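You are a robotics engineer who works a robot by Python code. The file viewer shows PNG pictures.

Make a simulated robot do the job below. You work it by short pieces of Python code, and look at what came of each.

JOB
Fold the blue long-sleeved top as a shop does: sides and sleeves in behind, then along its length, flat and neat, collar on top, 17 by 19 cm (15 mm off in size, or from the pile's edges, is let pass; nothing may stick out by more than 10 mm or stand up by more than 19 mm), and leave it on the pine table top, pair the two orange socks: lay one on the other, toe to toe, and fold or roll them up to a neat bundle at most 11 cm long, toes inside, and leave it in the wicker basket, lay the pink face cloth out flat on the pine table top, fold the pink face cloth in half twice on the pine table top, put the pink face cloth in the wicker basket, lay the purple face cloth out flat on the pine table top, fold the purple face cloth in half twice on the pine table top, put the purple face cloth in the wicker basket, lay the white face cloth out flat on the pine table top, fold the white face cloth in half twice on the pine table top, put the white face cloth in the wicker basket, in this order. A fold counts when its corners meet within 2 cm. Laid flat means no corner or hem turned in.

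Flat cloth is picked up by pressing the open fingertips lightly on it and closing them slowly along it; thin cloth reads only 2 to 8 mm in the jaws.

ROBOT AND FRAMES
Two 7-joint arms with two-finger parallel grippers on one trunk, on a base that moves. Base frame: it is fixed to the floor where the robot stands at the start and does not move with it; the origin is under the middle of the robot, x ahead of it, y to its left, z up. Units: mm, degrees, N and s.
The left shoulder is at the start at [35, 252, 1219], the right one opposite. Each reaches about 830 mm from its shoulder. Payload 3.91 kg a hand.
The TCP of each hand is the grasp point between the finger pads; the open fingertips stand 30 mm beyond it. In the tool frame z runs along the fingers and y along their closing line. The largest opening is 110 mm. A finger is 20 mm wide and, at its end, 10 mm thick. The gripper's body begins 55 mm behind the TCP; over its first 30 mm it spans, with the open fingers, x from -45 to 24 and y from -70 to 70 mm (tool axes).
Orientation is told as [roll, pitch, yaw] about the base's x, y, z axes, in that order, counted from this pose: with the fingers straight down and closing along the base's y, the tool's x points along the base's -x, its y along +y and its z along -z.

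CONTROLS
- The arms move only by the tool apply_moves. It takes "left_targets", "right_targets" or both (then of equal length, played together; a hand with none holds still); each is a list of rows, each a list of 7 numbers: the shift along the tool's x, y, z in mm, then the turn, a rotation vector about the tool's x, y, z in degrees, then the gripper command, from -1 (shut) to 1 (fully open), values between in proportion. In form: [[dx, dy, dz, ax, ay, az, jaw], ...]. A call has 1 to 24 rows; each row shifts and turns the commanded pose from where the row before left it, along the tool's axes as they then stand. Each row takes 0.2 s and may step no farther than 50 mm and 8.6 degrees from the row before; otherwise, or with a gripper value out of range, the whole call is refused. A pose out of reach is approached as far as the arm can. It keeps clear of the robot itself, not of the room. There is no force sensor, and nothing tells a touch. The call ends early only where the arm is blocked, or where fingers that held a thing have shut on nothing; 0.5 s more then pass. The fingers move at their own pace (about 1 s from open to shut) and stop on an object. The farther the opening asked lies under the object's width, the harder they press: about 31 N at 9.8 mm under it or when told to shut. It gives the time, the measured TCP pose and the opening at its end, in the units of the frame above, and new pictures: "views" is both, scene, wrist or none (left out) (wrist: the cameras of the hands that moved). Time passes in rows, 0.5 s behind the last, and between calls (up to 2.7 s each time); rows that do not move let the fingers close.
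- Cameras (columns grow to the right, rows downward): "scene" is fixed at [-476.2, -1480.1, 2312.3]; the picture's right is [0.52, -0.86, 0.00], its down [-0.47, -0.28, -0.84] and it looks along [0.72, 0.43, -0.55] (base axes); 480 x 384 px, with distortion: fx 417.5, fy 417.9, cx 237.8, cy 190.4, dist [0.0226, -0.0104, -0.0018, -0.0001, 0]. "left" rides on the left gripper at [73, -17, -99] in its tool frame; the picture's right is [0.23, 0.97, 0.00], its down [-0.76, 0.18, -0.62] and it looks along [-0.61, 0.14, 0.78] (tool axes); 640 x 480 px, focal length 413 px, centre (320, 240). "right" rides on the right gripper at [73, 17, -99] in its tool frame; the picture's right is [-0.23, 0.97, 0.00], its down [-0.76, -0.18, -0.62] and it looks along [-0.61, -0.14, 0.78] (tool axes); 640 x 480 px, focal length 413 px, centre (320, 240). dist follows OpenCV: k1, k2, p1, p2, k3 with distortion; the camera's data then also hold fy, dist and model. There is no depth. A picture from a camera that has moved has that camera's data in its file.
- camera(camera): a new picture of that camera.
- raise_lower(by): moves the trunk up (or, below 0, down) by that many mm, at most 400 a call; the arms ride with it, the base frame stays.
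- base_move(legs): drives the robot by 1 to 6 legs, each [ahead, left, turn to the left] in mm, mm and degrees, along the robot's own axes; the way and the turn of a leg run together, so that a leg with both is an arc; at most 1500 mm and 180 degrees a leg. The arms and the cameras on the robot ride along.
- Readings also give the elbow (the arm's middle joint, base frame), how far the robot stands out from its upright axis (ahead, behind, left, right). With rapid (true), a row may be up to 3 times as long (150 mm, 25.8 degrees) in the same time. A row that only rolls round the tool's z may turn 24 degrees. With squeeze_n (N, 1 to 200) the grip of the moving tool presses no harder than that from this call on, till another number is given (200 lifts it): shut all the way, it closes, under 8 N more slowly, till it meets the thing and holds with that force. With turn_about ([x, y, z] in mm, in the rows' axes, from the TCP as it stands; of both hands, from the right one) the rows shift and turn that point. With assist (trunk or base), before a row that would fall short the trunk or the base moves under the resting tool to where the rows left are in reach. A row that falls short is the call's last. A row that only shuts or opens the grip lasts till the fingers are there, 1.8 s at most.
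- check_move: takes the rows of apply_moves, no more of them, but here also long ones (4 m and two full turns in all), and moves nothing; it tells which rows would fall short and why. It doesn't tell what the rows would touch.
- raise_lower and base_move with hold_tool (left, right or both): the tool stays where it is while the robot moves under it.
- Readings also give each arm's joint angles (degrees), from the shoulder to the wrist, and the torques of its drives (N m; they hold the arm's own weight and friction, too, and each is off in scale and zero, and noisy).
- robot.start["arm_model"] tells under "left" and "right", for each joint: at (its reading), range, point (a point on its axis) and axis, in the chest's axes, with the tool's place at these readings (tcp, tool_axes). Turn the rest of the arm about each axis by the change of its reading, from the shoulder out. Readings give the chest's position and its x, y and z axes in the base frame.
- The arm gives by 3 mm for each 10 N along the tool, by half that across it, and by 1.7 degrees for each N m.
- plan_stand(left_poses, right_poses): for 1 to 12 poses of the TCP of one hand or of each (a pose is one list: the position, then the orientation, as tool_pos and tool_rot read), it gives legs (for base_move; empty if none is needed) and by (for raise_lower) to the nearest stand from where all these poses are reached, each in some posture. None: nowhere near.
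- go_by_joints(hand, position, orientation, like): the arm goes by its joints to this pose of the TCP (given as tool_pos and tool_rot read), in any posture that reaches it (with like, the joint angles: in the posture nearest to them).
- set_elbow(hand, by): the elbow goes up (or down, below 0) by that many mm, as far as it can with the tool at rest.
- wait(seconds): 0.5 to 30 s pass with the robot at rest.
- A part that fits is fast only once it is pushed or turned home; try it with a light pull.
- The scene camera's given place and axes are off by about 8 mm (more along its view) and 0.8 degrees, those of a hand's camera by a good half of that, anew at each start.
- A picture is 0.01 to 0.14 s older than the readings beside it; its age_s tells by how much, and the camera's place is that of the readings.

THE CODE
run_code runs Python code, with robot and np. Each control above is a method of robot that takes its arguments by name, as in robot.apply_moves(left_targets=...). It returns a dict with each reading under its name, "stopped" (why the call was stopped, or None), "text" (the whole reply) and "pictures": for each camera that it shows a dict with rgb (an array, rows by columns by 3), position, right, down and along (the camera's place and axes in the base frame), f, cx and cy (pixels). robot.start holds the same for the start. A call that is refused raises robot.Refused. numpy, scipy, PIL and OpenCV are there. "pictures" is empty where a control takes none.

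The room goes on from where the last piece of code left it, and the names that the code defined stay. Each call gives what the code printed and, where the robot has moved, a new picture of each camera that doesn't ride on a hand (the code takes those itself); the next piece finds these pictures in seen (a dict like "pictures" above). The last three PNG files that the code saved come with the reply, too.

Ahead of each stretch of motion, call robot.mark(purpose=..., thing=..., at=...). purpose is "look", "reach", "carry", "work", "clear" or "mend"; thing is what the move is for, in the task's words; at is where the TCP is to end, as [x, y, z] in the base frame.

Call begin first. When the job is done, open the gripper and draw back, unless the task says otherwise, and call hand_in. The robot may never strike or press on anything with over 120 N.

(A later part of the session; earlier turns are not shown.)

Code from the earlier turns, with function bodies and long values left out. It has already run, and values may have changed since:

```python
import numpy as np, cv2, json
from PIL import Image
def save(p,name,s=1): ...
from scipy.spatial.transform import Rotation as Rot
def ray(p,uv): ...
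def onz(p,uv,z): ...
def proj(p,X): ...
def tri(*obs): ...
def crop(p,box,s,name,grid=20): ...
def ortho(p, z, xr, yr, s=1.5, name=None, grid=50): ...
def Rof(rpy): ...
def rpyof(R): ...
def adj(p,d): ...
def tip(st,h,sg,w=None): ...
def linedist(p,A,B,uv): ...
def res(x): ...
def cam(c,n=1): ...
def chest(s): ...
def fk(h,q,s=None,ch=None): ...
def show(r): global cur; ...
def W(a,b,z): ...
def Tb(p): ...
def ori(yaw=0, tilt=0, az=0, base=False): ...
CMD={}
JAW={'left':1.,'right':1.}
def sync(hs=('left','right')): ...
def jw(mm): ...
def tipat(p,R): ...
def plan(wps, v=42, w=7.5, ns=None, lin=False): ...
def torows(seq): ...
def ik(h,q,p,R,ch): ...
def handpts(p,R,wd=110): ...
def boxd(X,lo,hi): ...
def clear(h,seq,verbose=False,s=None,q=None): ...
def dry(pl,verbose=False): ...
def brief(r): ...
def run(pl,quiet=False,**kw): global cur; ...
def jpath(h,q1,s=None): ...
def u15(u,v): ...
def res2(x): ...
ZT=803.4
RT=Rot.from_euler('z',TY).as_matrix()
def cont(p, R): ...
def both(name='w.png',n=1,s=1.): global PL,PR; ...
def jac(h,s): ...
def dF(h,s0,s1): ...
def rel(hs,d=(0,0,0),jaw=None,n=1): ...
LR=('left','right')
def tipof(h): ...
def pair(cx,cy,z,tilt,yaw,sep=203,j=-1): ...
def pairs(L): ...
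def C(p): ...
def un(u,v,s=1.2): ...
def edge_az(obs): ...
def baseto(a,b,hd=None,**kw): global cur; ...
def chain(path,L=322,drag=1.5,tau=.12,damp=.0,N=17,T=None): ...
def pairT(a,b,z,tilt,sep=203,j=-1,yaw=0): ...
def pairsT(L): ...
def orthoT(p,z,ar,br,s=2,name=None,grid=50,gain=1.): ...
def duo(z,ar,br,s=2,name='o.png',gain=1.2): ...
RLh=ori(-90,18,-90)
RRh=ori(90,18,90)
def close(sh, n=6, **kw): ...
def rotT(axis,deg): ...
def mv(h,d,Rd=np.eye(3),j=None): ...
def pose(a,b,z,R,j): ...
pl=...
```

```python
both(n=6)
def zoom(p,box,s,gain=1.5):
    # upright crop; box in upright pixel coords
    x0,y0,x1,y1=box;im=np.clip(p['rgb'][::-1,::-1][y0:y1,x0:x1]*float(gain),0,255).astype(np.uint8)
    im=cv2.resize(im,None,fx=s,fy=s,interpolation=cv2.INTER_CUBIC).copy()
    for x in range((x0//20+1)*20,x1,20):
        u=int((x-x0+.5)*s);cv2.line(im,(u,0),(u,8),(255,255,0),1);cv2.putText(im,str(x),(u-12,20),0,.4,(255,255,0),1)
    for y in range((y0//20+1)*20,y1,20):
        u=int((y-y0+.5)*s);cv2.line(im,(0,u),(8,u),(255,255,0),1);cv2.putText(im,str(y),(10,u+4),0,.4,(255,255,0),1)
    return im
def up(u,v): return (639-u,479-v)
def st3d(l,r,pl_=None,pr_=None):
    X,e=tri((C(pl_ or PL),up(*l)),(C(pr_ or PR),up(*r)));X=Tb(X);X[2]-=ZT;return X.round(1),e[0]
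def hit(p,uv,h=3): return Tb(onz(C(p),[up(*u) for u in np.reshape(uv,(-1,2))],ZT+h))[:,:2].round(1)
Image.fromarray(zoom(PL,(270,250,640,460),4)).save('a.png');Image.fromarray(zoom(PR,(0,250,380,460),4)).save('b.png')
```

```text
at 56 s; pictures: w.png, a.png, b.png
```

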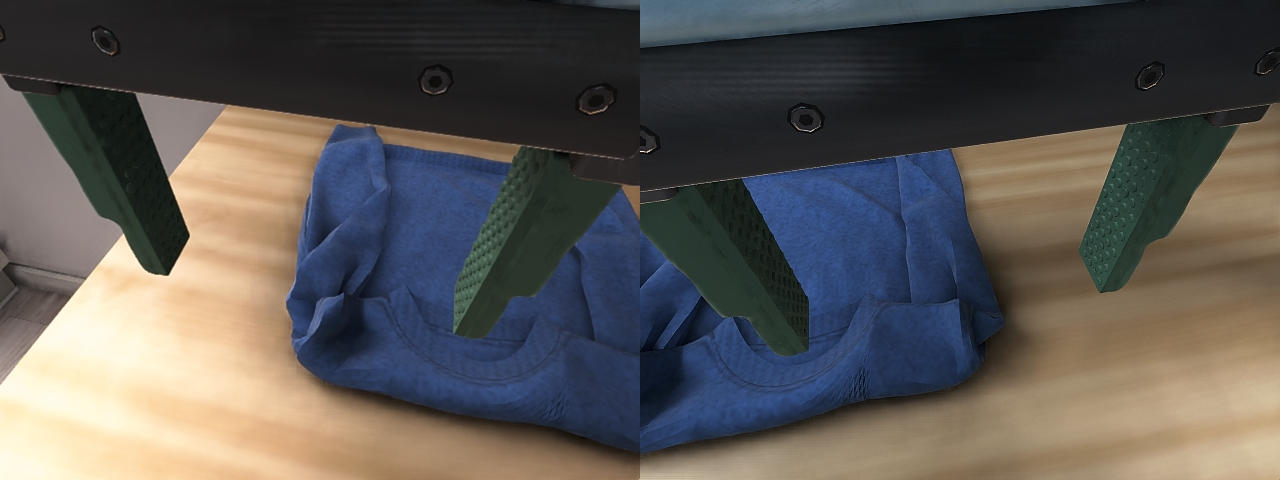

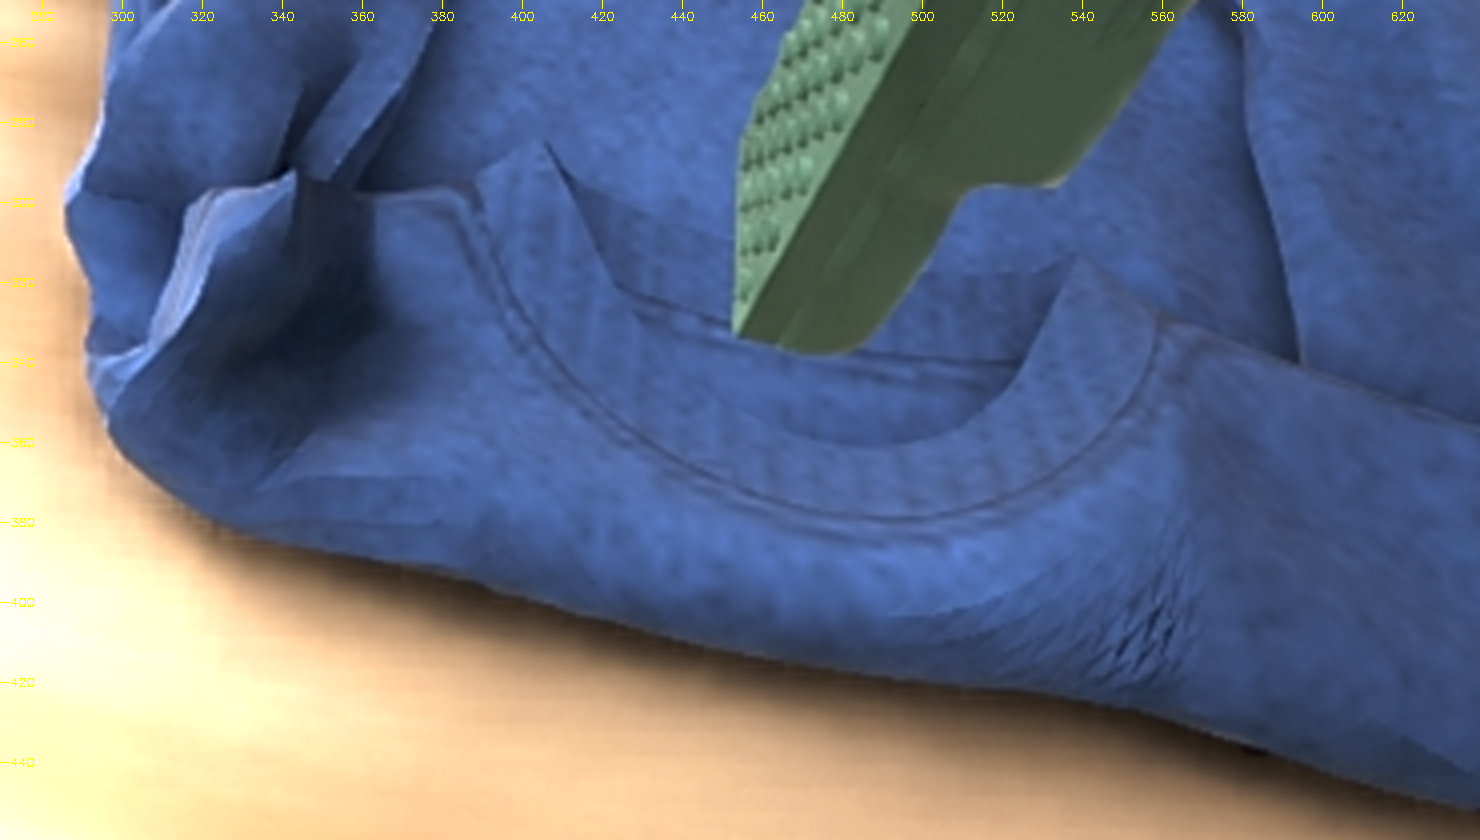

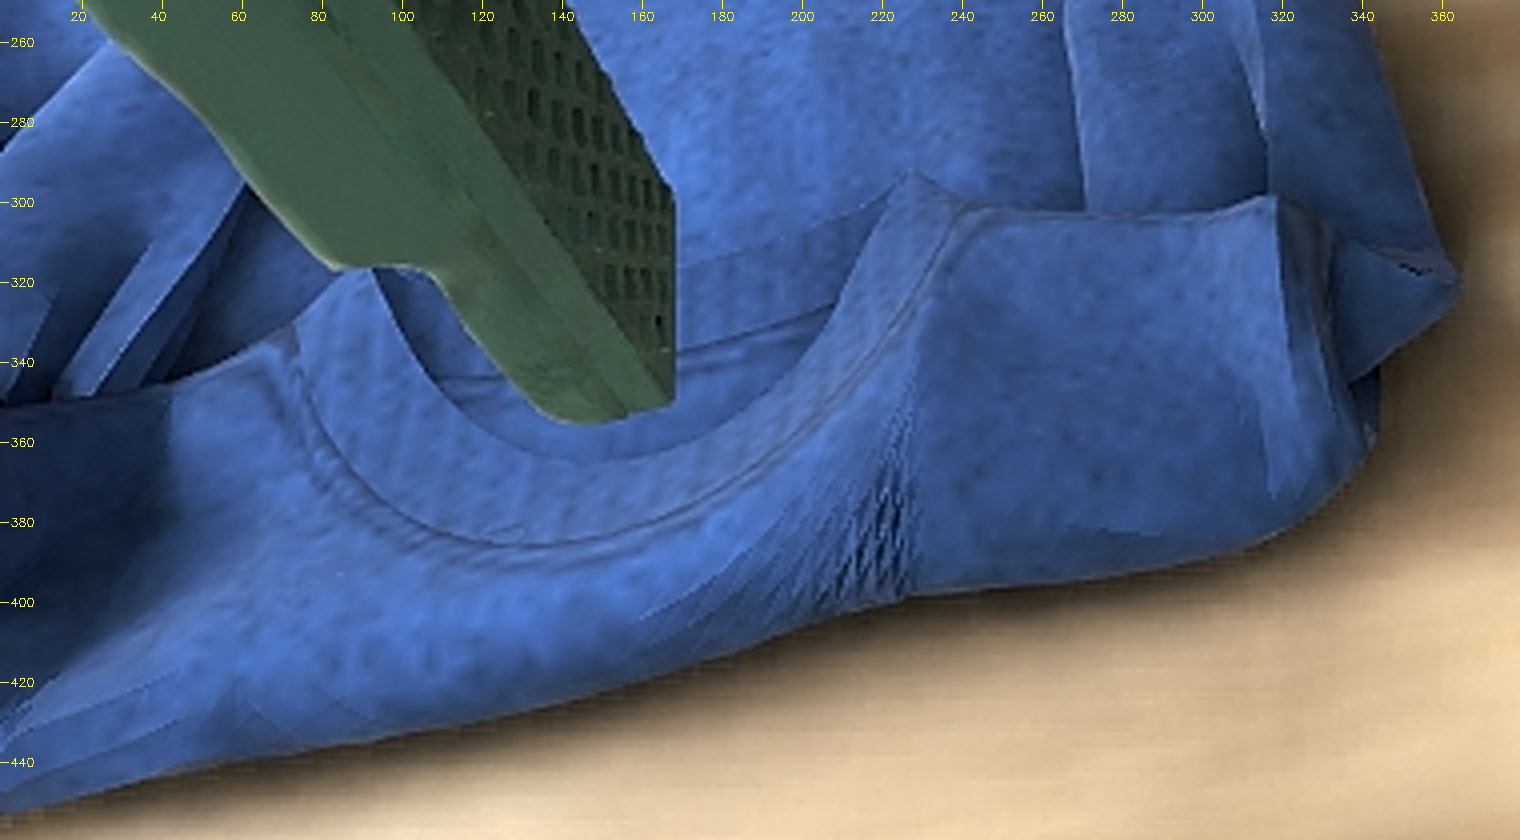

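```python
print('collar tip L',st3d((405.5,285),(88,311)),'R',st3d((539,313),(227,292.5)))
print('neck seam L',st3d((386,297),(70,335)),'R',st3d((559,328),(239,301)))
print('rim',st3d((487,361),(147,365)))
def hmap(p1,p2,ar,br,z0,hs,s=1.,win=11,name='h.png',hmax=None,up_=3):
    sc=[]
    def pre(p,z):
        g=orthoT(p,z,ar,br,s,grid=0).astype(np.float32);g=np.log(g.sum(2)+20);return cv2.GaussianBlur(g,(0,0),.7)-cv2.GaussianBlur(g,(0,0),4)
    for h in hs:
        a,b=pre(p1,z0+h),pre(p2,z0+h);f=lambda x:cv2.GaussianBlur(x,(0,0),win/3)
        sc.append((f(a*b)-f(a)*f(b))/np.sqrt(np.maximum((f(a*a)-f(a)**2)*(f(b*b)-f(b)**2),1e-12)))
    sc=np.array(sc);H=np.array(hs)[sc.argmax(0)];Q=sc.max(0)
    hmax=hmax or max(hs)
    im=cv2.applyColorMap(np.clip((H-min(hs))/(hmax-min(hs))*255,0,255).astype(np.uint8),cv2.COLORMAP_TURBO)[:,:,::-1].copy();im[Q<.45]=0
    im=cv2.resize(im,None,fx=up_,fy=up_,interpolation=cv2.INTER_NEAREST)
    for i in range(10,H.shape[0],int(15*s)):
        for j in range(10,H.shape[1],int(15*s)):
            m=Q[i-3:i+4,j-3:j+4]>.45
            if m.mean()>.5:cv2.putText(im,'%d'%round(float(np.median(H[i-3:i+4,j-3:j+4][m]))),(j*up_-8,i*up_+4),0,.42,(255,255,255),1)
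    for x in range(int(np.ceil(ar[0]/50))*50,int(ar[1]),50):cv2.putText(im,str(x),(2,int((ar[1]-x)*s*up_)),0,.45,(255,80,255),1)
    for y in range(int(np.ceil(br[0]/50))*50,int(br[1]),50):cv2.putText(im,str(y),(int((br[1]-y)*s*up_),12),0,.45,(255,80,255),1)
    if name:Image.fromarray(im).save(name)
    return H,Q
H,Q=hmap(PL,PR,(100,400),(450,770),ZT,np.arange(-4,36,1.),up_=4)
```

```text
collar tip L (array([201. , 653.5,  16.6]), 2.0) R (array([201.2, 560. ,  11.2]), 0.5)
neck seam L (array([189.8, 665.8,  10.8]), 0.7) R (array([187.2, 551.6,  16.8]), 0.7)
rim (array([141.5, 605.3,  32.6]), 1.1)
at 56 s; pictures: h.png
```

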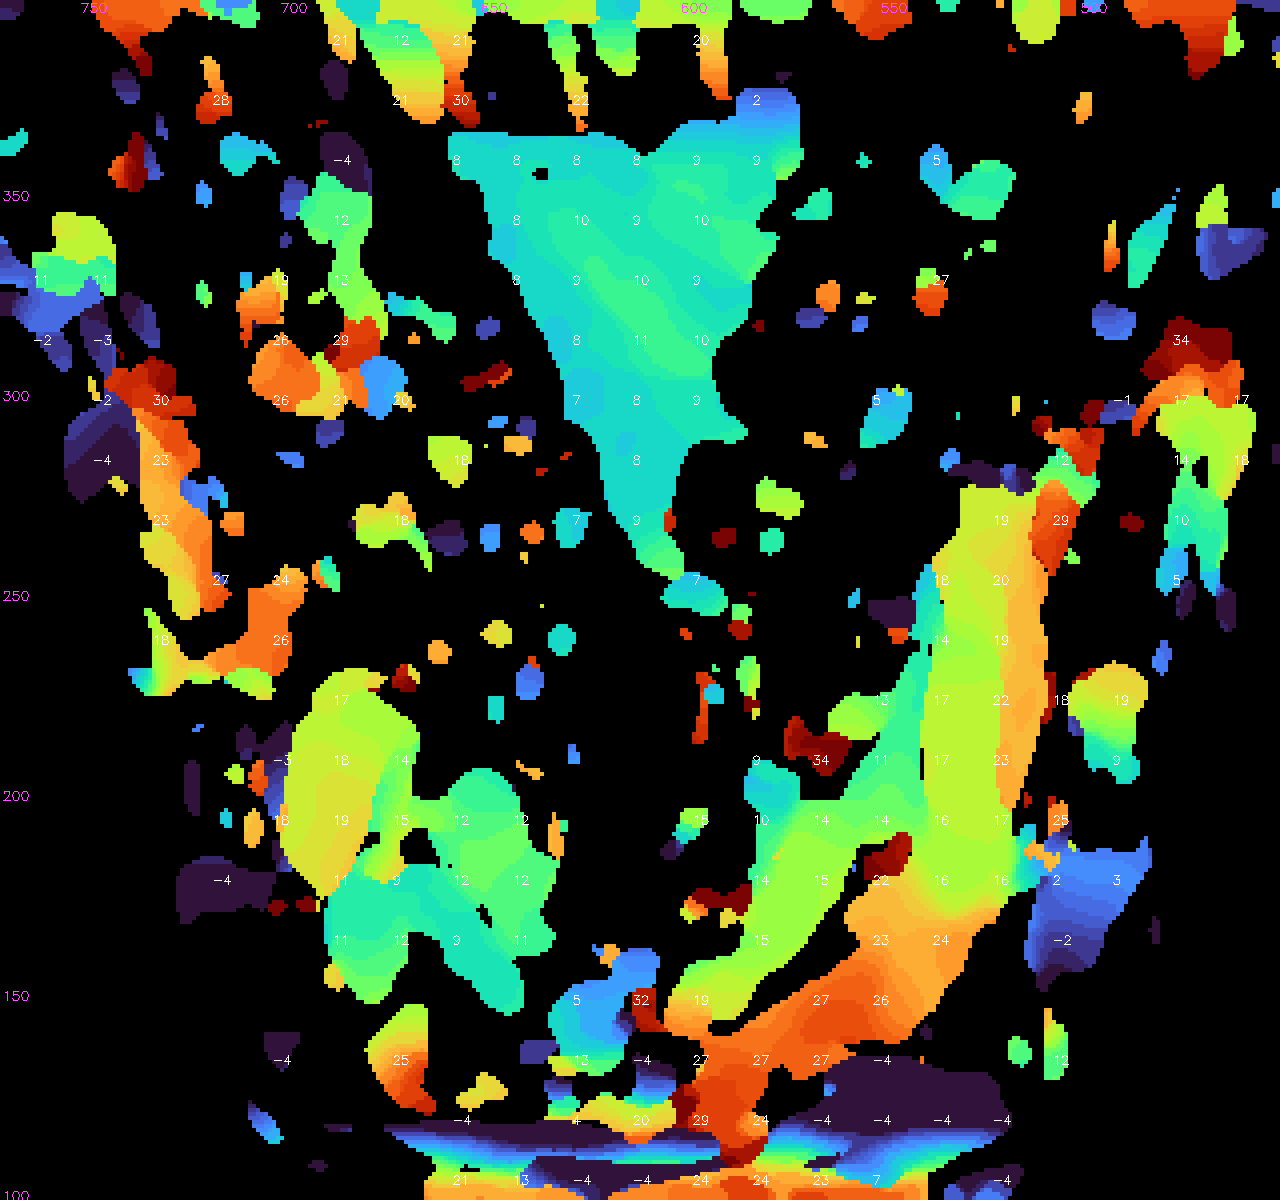

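```python
gL=W(194,660,ZT+4.5);gR=W(194,553,ZT+4.5)
pl=plan({'left':[pose(150,690,890,ori(-55,14,-70),jw(60)),(cont(gL+[0,0,32],RLh),RLh,jw(36)),(cont(gL,RLh),RLh,jw(36))],
         'right':[pose(150,524,890,ori(55,14,70),jw(60)),(cont(gR+[0,0,32],RRh),RRh,jw(36)),(cont(gR,RRh),RRh,jw(36))]},v=[40,30,12],w=8.2);dry(pl)
robot.mark(purpose='reach',thing='blue long-sleeved top',at=cont(gL,RLh).round().tolist())
run(pl);both('w0.png',s=1.2)
```

```text
left min clear shelf/upper/table/wall [ 93. 345.  81. 337.] ikerr 0.3 q_end [  96.   18. -109.   71.  100.  -51.  -41.] elb [ 308.  142. 1148.]
right min clear shelf/upper/table/wall [ 93. 404.  81. 337.] ikerr 0.2 q_end [ 78.  19. -78.  71.  76. -69. -42.] elb [ 374. -513. 1070.]
rows 14 arm-arm 33.0 at row 3
check: every row is in reach
t 59.4 stopped None
  left tip(T) [193.8 651.  811. ] dev [-0.3  0.1  0.1] 0.1 w 34.2 elb(T) [  12.  933. 1147.] q [95, 18, -108, 71, 99, -52, -41] tq [21.3, -1.3, 6.8, 0.8, 0.1, 0.1, 0.1]
  right tip(T) [194.4 561.4 810.4] dev [ 0.5 -0.8 -0.5] 0.2 w 35.1 elb(T) [ -18.  276. 1071.] q [78, 18, -78, 70, 76, -69, -43] tq [21.1, 0.6, 7.0, 3.7, 0.1, 0.2, 0.0]
at 59 s; pictures: scene, w0.png
```

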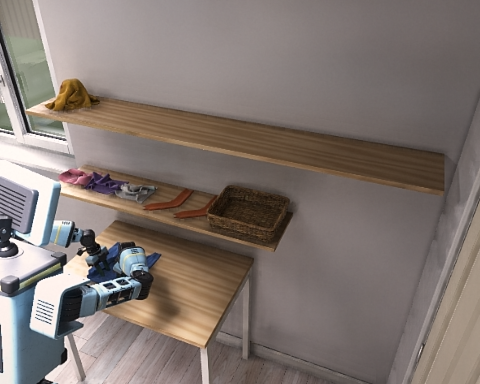

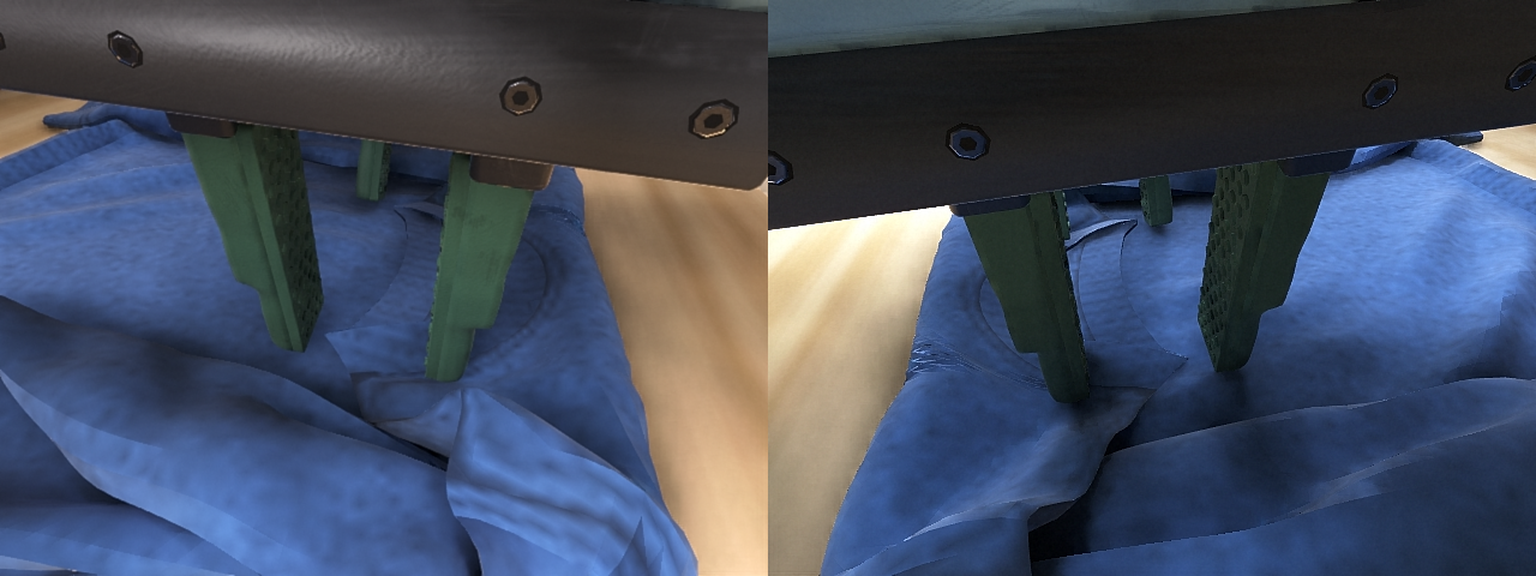

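```python
pl=plan({h:[mv(h,(-2,0,-1.2),j=jw(31)),mv(h,(-12,0,-1.2),j=-1),mv(h,(-12,0,-1.2),j=-1)] for h in LR},ns=[1,5,1],lin=True)
run(pl);both('w0.png',s=1.2)
```

```text
t 61.1 stopped None
  left tip(T) [182.2 651.1 810.4] dev [0.2 0.3 0.7] 0.1 w 2.7 elb(T) [  10.  941. 1148.] q [96, 19, -109, 74, 98, -51, -38] tq [20.3, -0.2, 6.1, 1.5, 0.1, -0.0, 0.1]
  right tip(T) [182.1 561.5 809.8] dev [ 0.2 -0.7  0.1] 0.2 w 0.0 elb(T) [ -22.  268. 1068.] q [78, 20, -79, 74, 75, -69, -40] tq [20.7, -0.2, 7.6, 3.3, 0.2, 0.2, -0.0]
at 61 s; pictures: scene, w0.png
```

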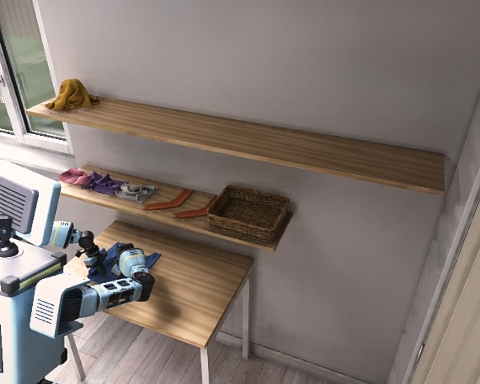

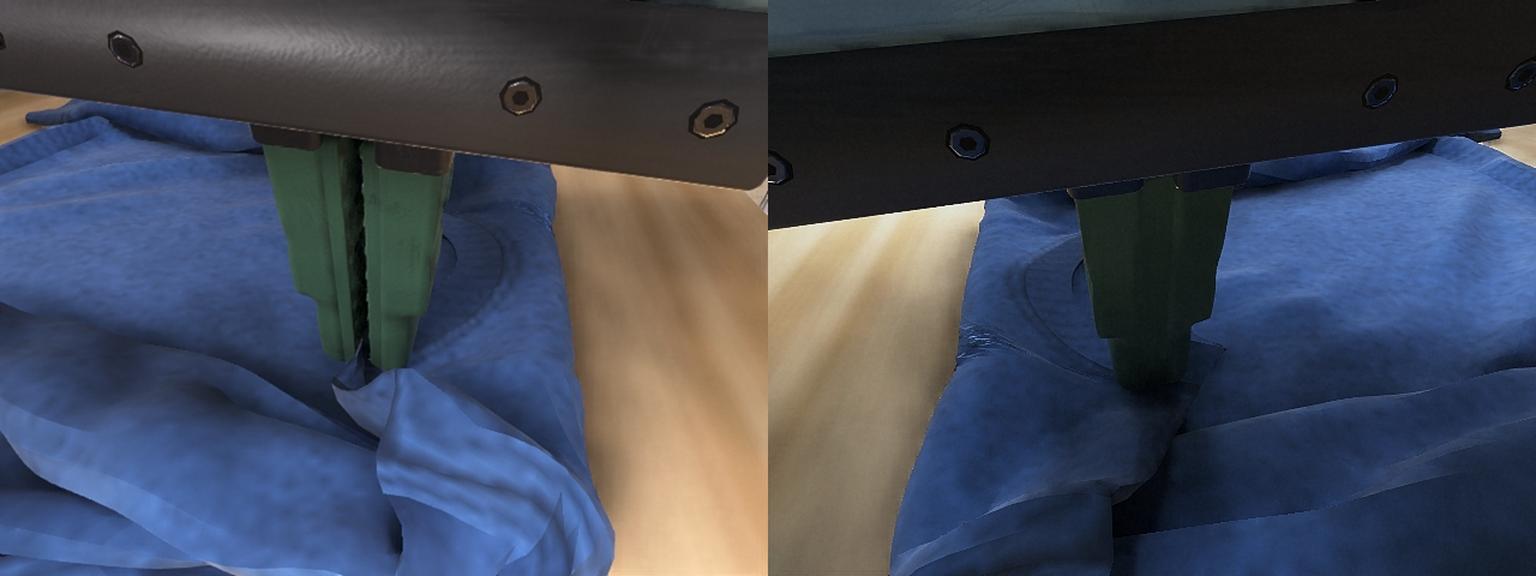

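```python
robot.mark(purpose='mend',thing='blue long-sleeved top',at=CMD['right'][0].round().tolist())
pl=plan({'right':[mv('right',(2,0,5),j=jw(12)),mv('right',(12,0,5),j=jw(36)),mv('right',(12,0,-1.8),j=jw(36)),mv('right',(12,0,-1.8),j=jw(36)),mv('right',(0,0,-1.8),j=-1),mv('right',(0,0,-1.8),j=-1)]},ns=[1,2,1,1,6,1],lin=True)
run(pl);both('w0.png',s=1.2)
```

```text
t 63.6 stopped None
  left tip(T) [182.  651.3 810.4] dev [0.1 0.5 0.7] 0.1 w 2.7 elb(T) [  10.  941. 1148.] q [96, 19, -109, 74, 98, -51, -38] tq [19.8, -0.8, 6.0, 1.2, 0.1, -0.1, 0.1]
  right tip(T) [183.1 561.6 808.1] dev [ 1.1 -0.6  0.2] 0.2 w 1.2 elb(T) [ -23.  268. 1066.] q [77, 20, -78, 74, 75, -69, -40] tq [19.2, 0.7, 6.5, 3.8, 0.2, 0.0, -0.0]
at 64 s; pictures: scene, w0.png
```

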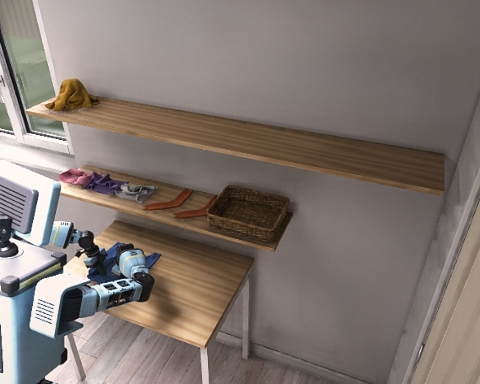

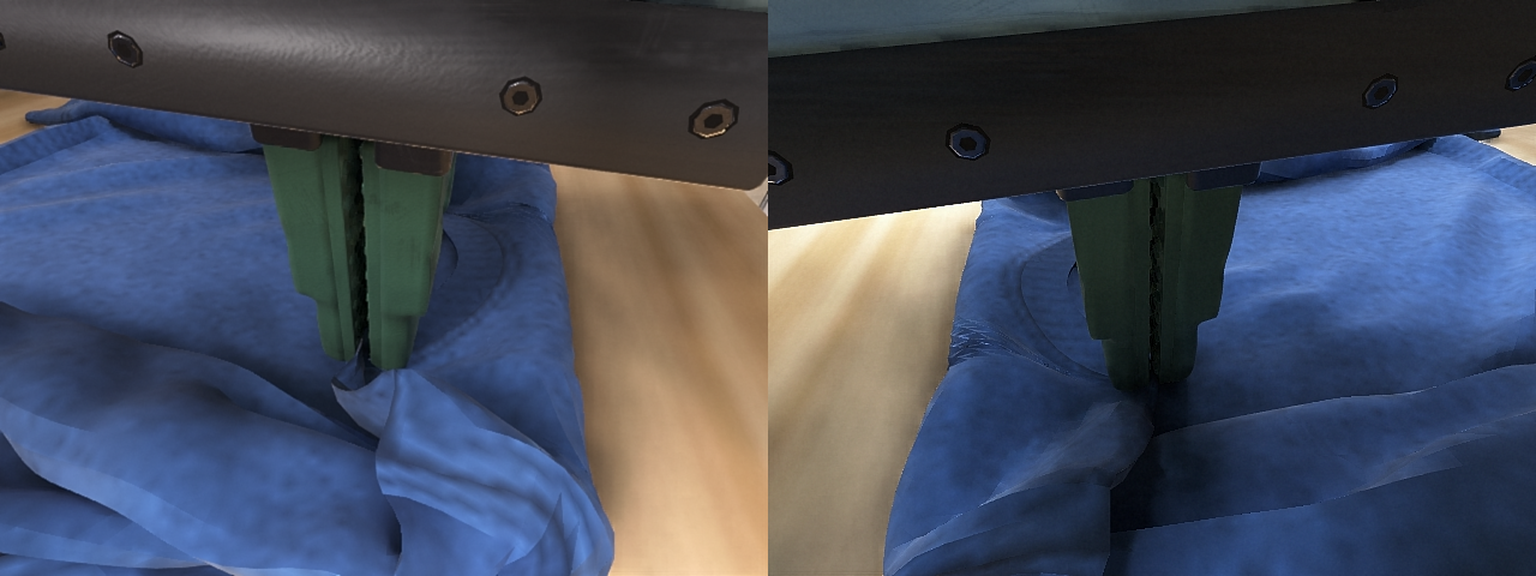

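```python
pl=plan({h:[mv(h,(-8,0,30)),mv(h,(-58,0,62))] for h in LR},v=18)
robot.mark(purpose='work',thing='blue long-sleeved top',at=W(25,651,845).round().tolist())
run(pl);both('w0.png',s=1.2)
```

```text
t 65.2 stopped None
  left tip(T) [123.6 650.8 871.8] dev [-0.4 -0.1  0.1] 0.1 w 2.7 elb(T) [   4.  979. 1195.] q [104, 26, -111, 96, 93, -52, -23] tq [19.7, -0.6, 8.1, 0.9, 0.1, 0.1, 0.0]
  right tip(T) [124.4 561.1 870.6] dev [ 0.3 -1.1  0.7] 0.3 w 1.2 elb(T) [ -29.  225. 1086.] q [80, 28, -78, 96, 74, -74, -26] tq [19.3, 0.9, 8.0, 2.9, 0.1, 0.1, -0.0]
at 65 s; pictures: scene, w0.png
```

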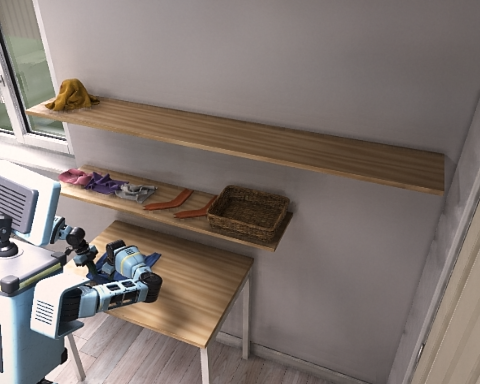

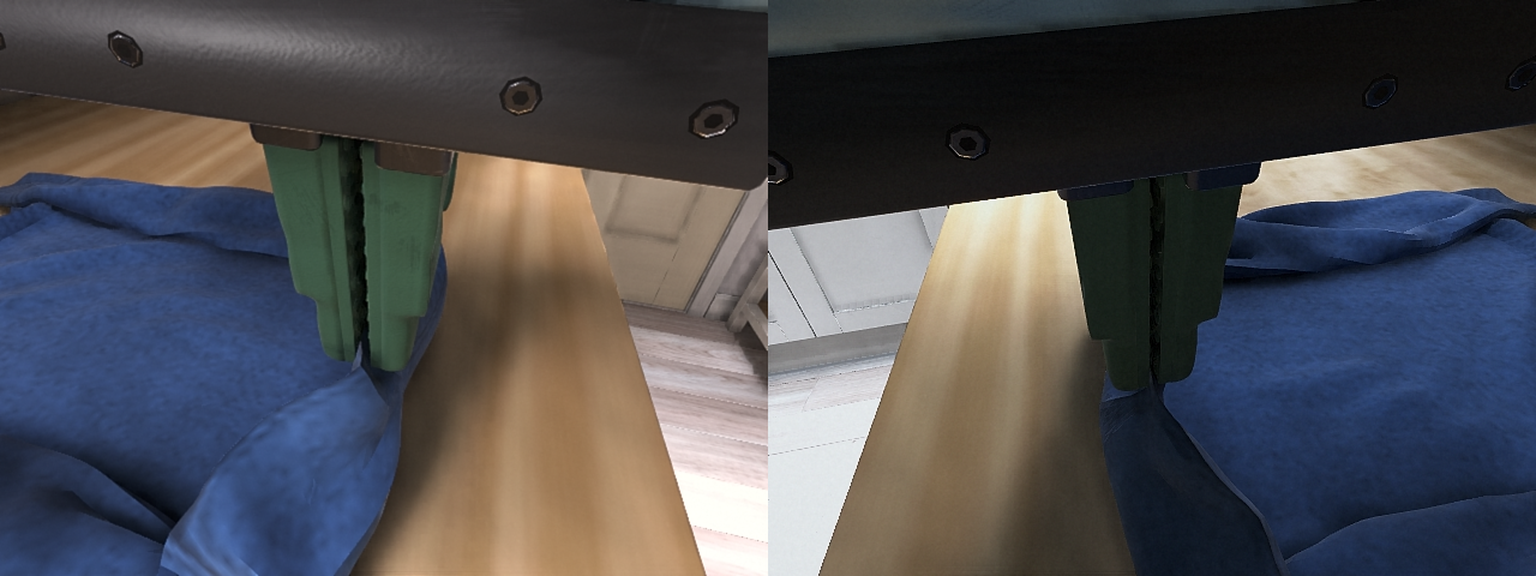

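```python
Rd=rotT((0,-1,0),10)
pl=plan({h:[mv(h,(-58,0,-14),Rd),mv(h,(-97,0,-53),Rd)] for h in LR},v=[22,16]);dry(pl)
run(pl);both('w0.png',s=1.)
pl=plan({'left':[mv('left',(-6,0,2),j=jw(20)),mv('left',(-8,5,35),j=jw(40)),pose(25,690,900,ori(-45,10,-45),jw(70)),pose(50,715,960,ori(-8,2,0),jw(110))],
         'right':[mv('right',(-6,0,2),j=jw(20)),mv('right',(-8,-5,35),j=jw(40)),pose(25,524,900,ori(45,10,45),jw(70)),pose(50,499,960,ori(8,2,0),jw(110))]},v=[4,22,42,42],w=8.2);dry(pl)
robot.mark(purpose='clear',thing='blue long-sleeved top',at=pl['left'][-1][0].round().tolist())
run(pl);both(s=1.2,n=2);duo(ZT+8,(-10,430),(400,810),1.9)
```

```text
left min clear shelf/upper/table/wall [146. 396.  88. 408.] ikerr 0.1 q_end [  99.   29. -119.  118.   52.  -49.   13.] elb [ 281.  199. 1164.]
right min clear shelf/upper/table/wall [146. 450.  86. 408.] ikerr 0.0 q_end [ 70.  34. -87. 117.  48. -70.  -7.] elb [ 334. -603. 1048.]
rows 7 arm-arm 56.0 at row 7
check: every row is in reach
t 67.1 stopped None
  left tip(T) [ 26.6 650.8 818.8] dev [-0.4 -0.2  0.1] 0.3 w 2.7 elb(T) [  -7.  995. 1162.] q [98, 29, -118, 118, 52, -50, 13] tq [17.1, -0.2, 6.7, 3.3, -0.1, 0.3, 0.0]
  right tip(T) [ 28.3 561.7 817.8] dev [ 1.6 -0.5  0.9] 0.4 w 1.2 elb(T) [ -71.  193. 1048.] q [70, 34, -86, 117, 49, -70, -8] tq [14.5, 0.8, 6.8, 4.5, 0.0, 0.3, -0.0]
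left min clear shelf/upper/table/wall [217. 383.  88. 501.] ikerr 0.1 q_end [ 110.   33. -101.  119.   86.  -81.   78.] elb [ 273.  220. 1230.]
right min clear shelf/upper/table/wall [217. 398.  86. 501.] ikerr 0.1 q_end [  80.   30.  -67.  118.   71. -108.   72.] elb [ 370. -577. 1092.]
rows 14 arm-arm 25.0 at row 9
check: every row is in reach
t 71.0 stopped None
  left tip(T) [ 49.7 715.1 960.5] dev [-0.3  0.1  0.5] 0.2 w 110.1 elb(T) [ -12. 1015. 1234.] q [111, 33, -102, 119, 86, -80, 78] tq [18.0, -1.3, 7.7, 0.8, 0.0, -0.1, 0.0]
  right tip(T) [ 51.  498.7 960.5] dev [ 0.9 -0.5  0.5] 0.3 w 110.1 elb(T) [ -27.  203. 1120.] q [85, 32, -73, 118, 74, -102, 74] tq [17.6, 2.0, 8.0, 2.3, -0.0, -0.0, -0.1]
at 71 s; pictures: scene, w0.png, w.png, o.png
```

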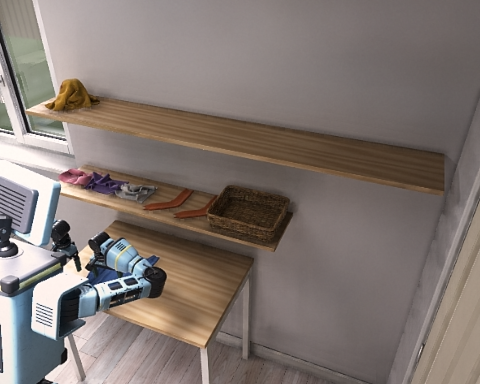

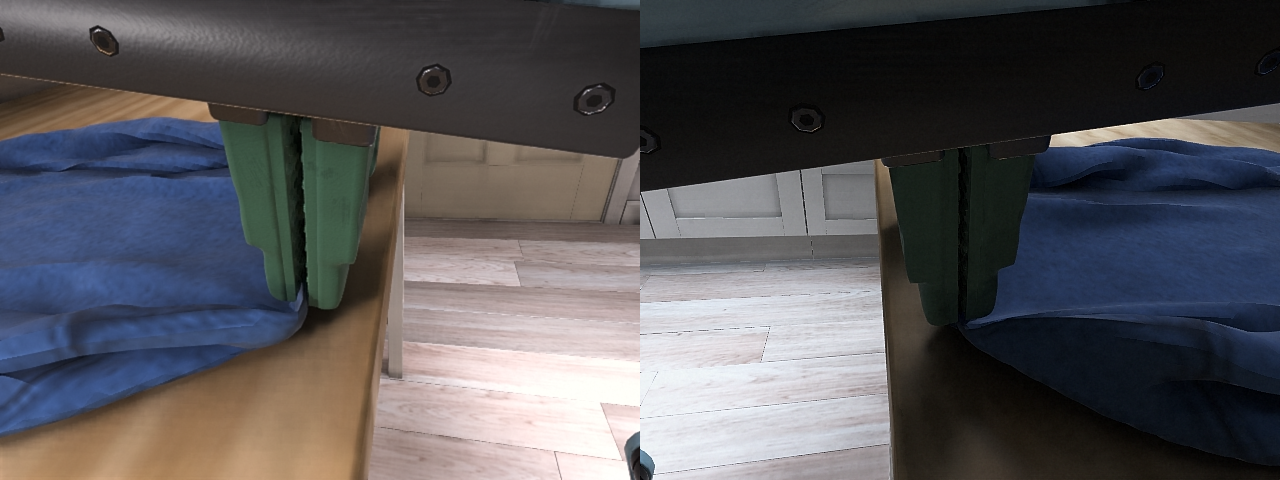

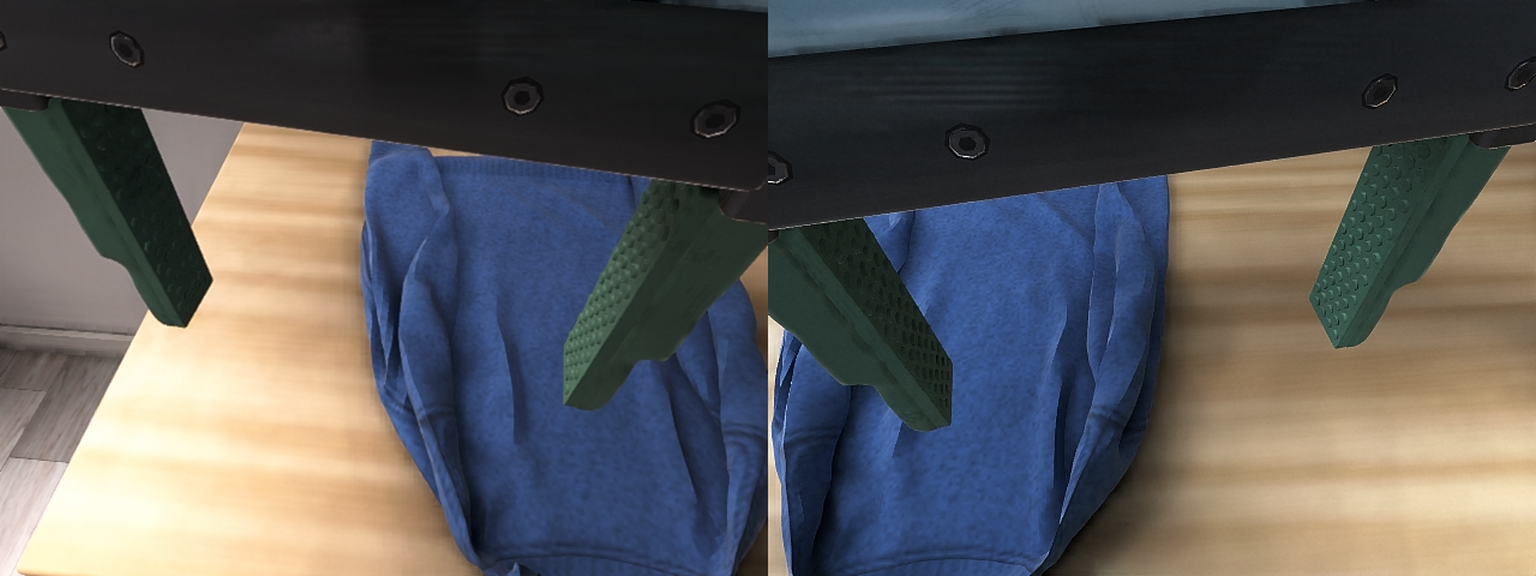

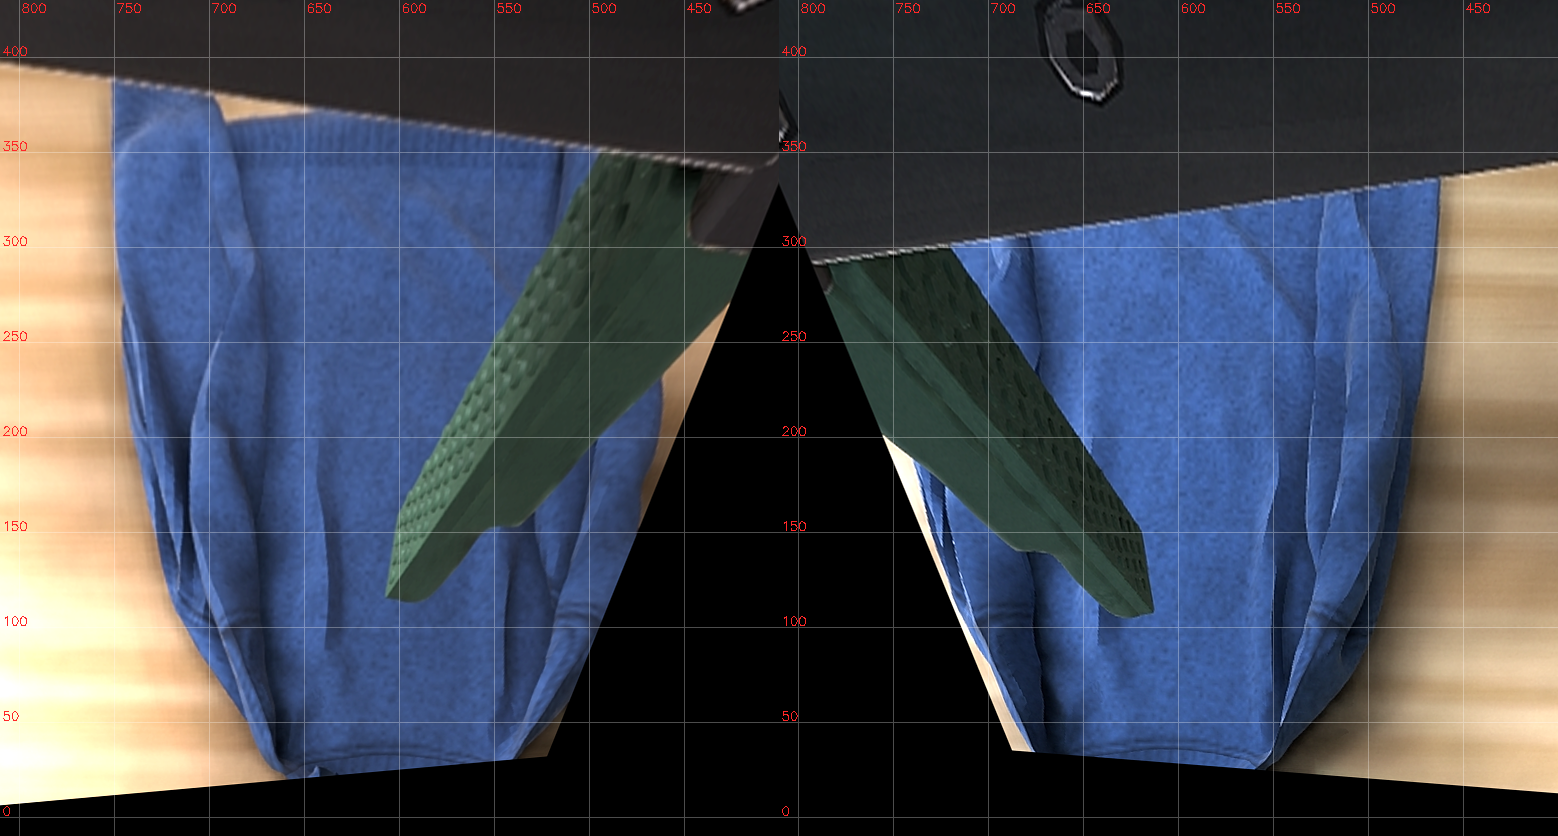

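```python
both(n=8)
Image.fromarray(np.hstack([zoom(PL,(280,110,450,480),3.6),zoom(PR,(200,110,370,480),3.6)])).save('a.png')
H,Q=hmap(PL,PR,(20,300),(450,770),ZT,np.arange(-2,40,1.),up_=4,win=9)
```

```text
at 71 s; pictures: w.png, a.png, h.png
```

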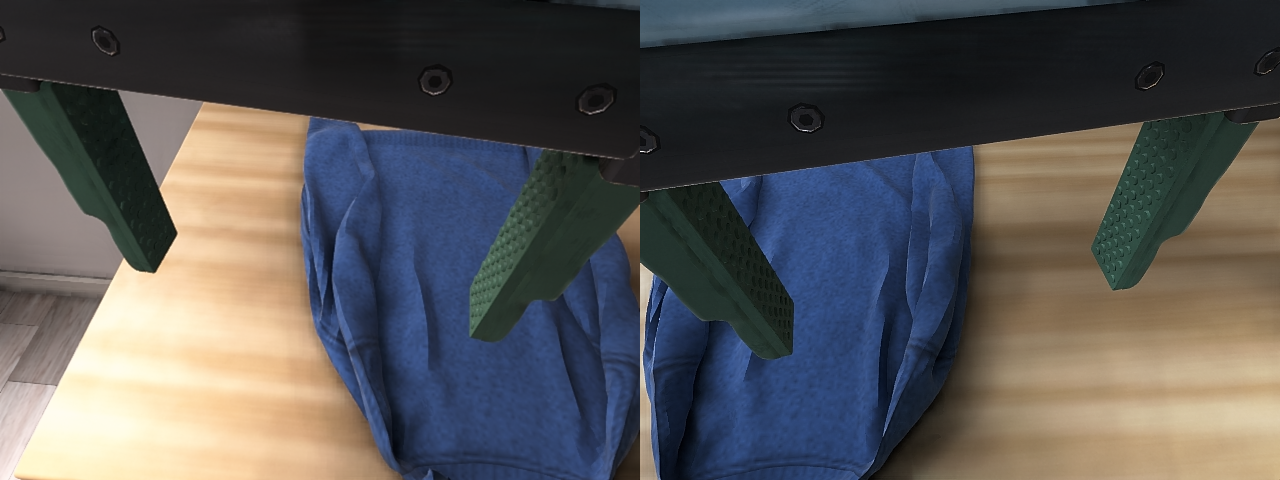

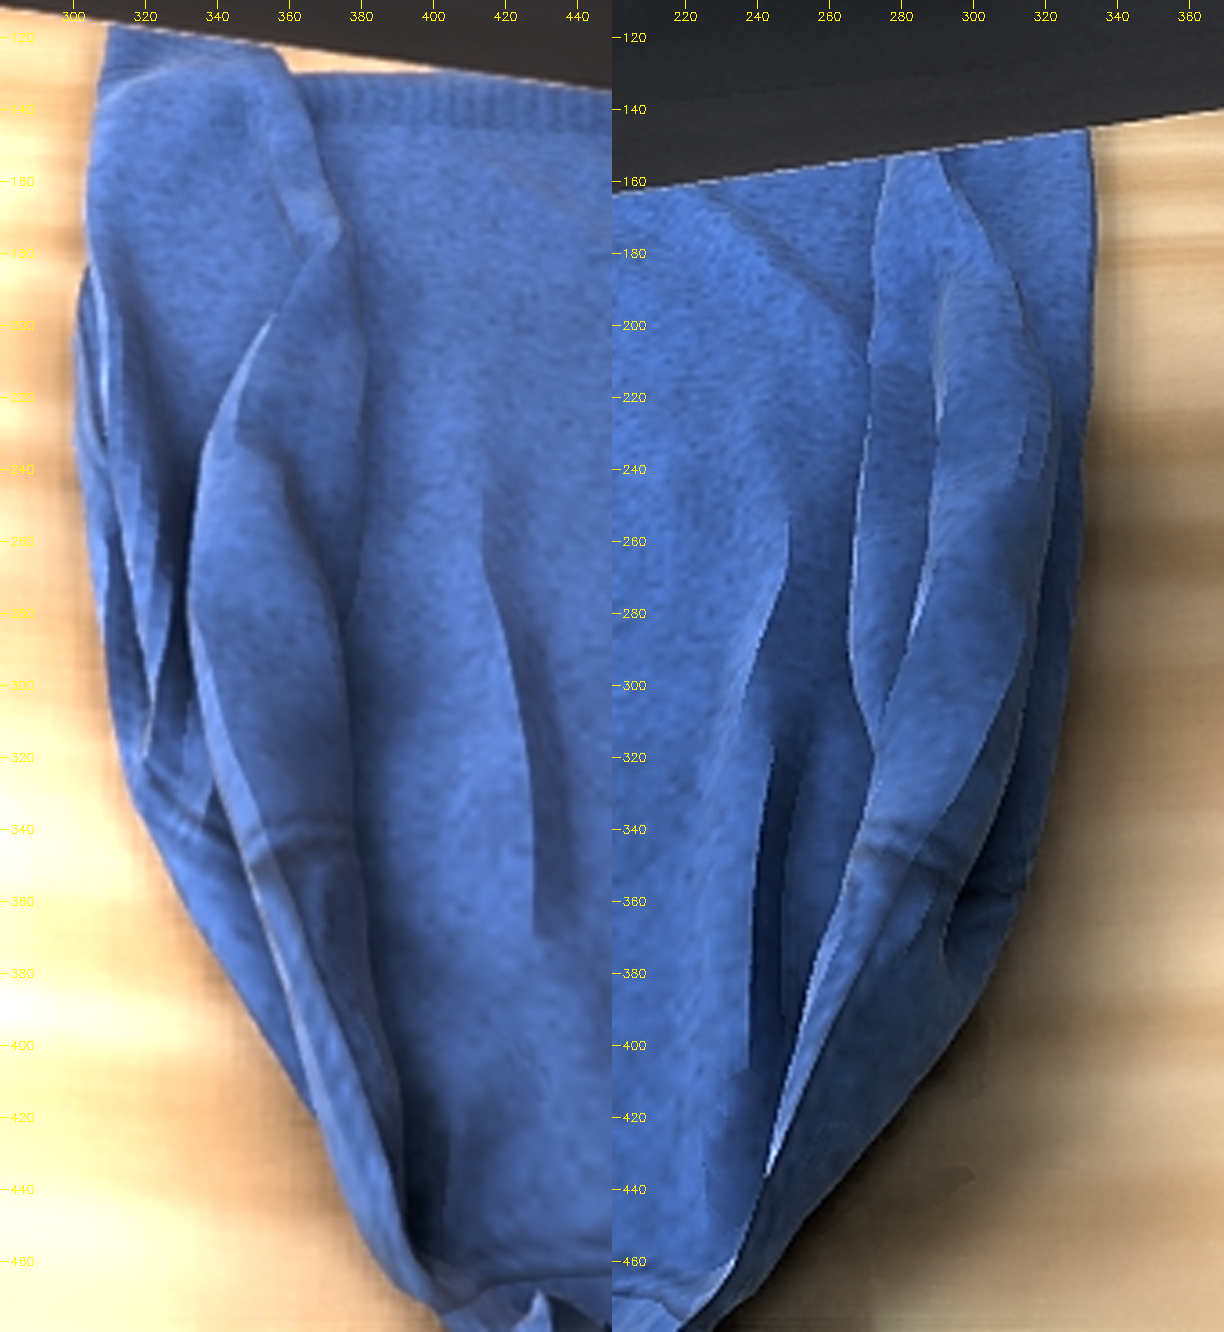

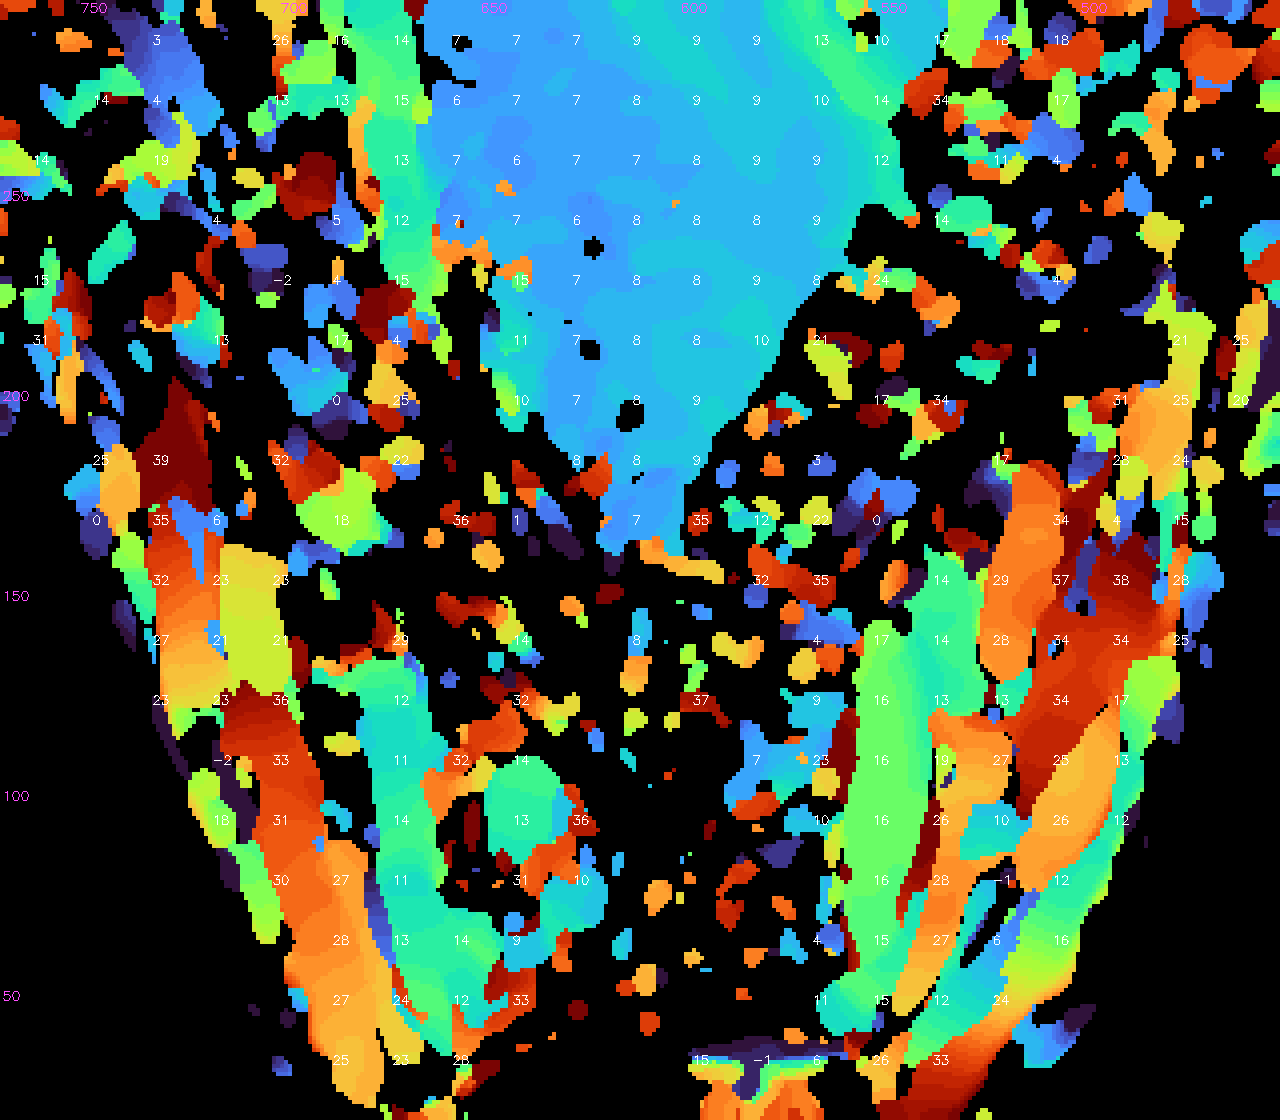

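```python
Image.fromarray(np.hstack([zoom(PR,(0,240,110,480),4.5),zoom(PL,(540,240,640,480),4.5)])).save('a.png')
for h in(30,36):
    print(h,'L',hit(PL,[(362,400),(348,349),(341,325),(336,305),(332,280),(335,245)],h).tolist())
    print(h,'R',hit(PR,[(250,410),(267,345),(273,320),(281,295),(288,265)],h).tolist())
```

```text
30 L [[55.4, 685.6], [87.4, 695.3], [104.5, 700.8], [119.9, 705.1], [141.0, 709.4], [174.9, 709.3]]
30 R [[56.0, 539.0], [97.0, 529.1], [115.3, 525.0], [135.2, 519.2], [161.8, 513.4]]
36 L [[53.2, 686.1], [84.4, 695.6], [101.1, 700.9], [116.2, 705.1], [136.8, 709.3], [169.8, 709.2]]
36 R [[54.0, 538.1], [94.0, 528.4], [111.9, 524.5], [131.3, 518.8], [157.2, 513.1]]
at 71 s; pictures: a.png
```

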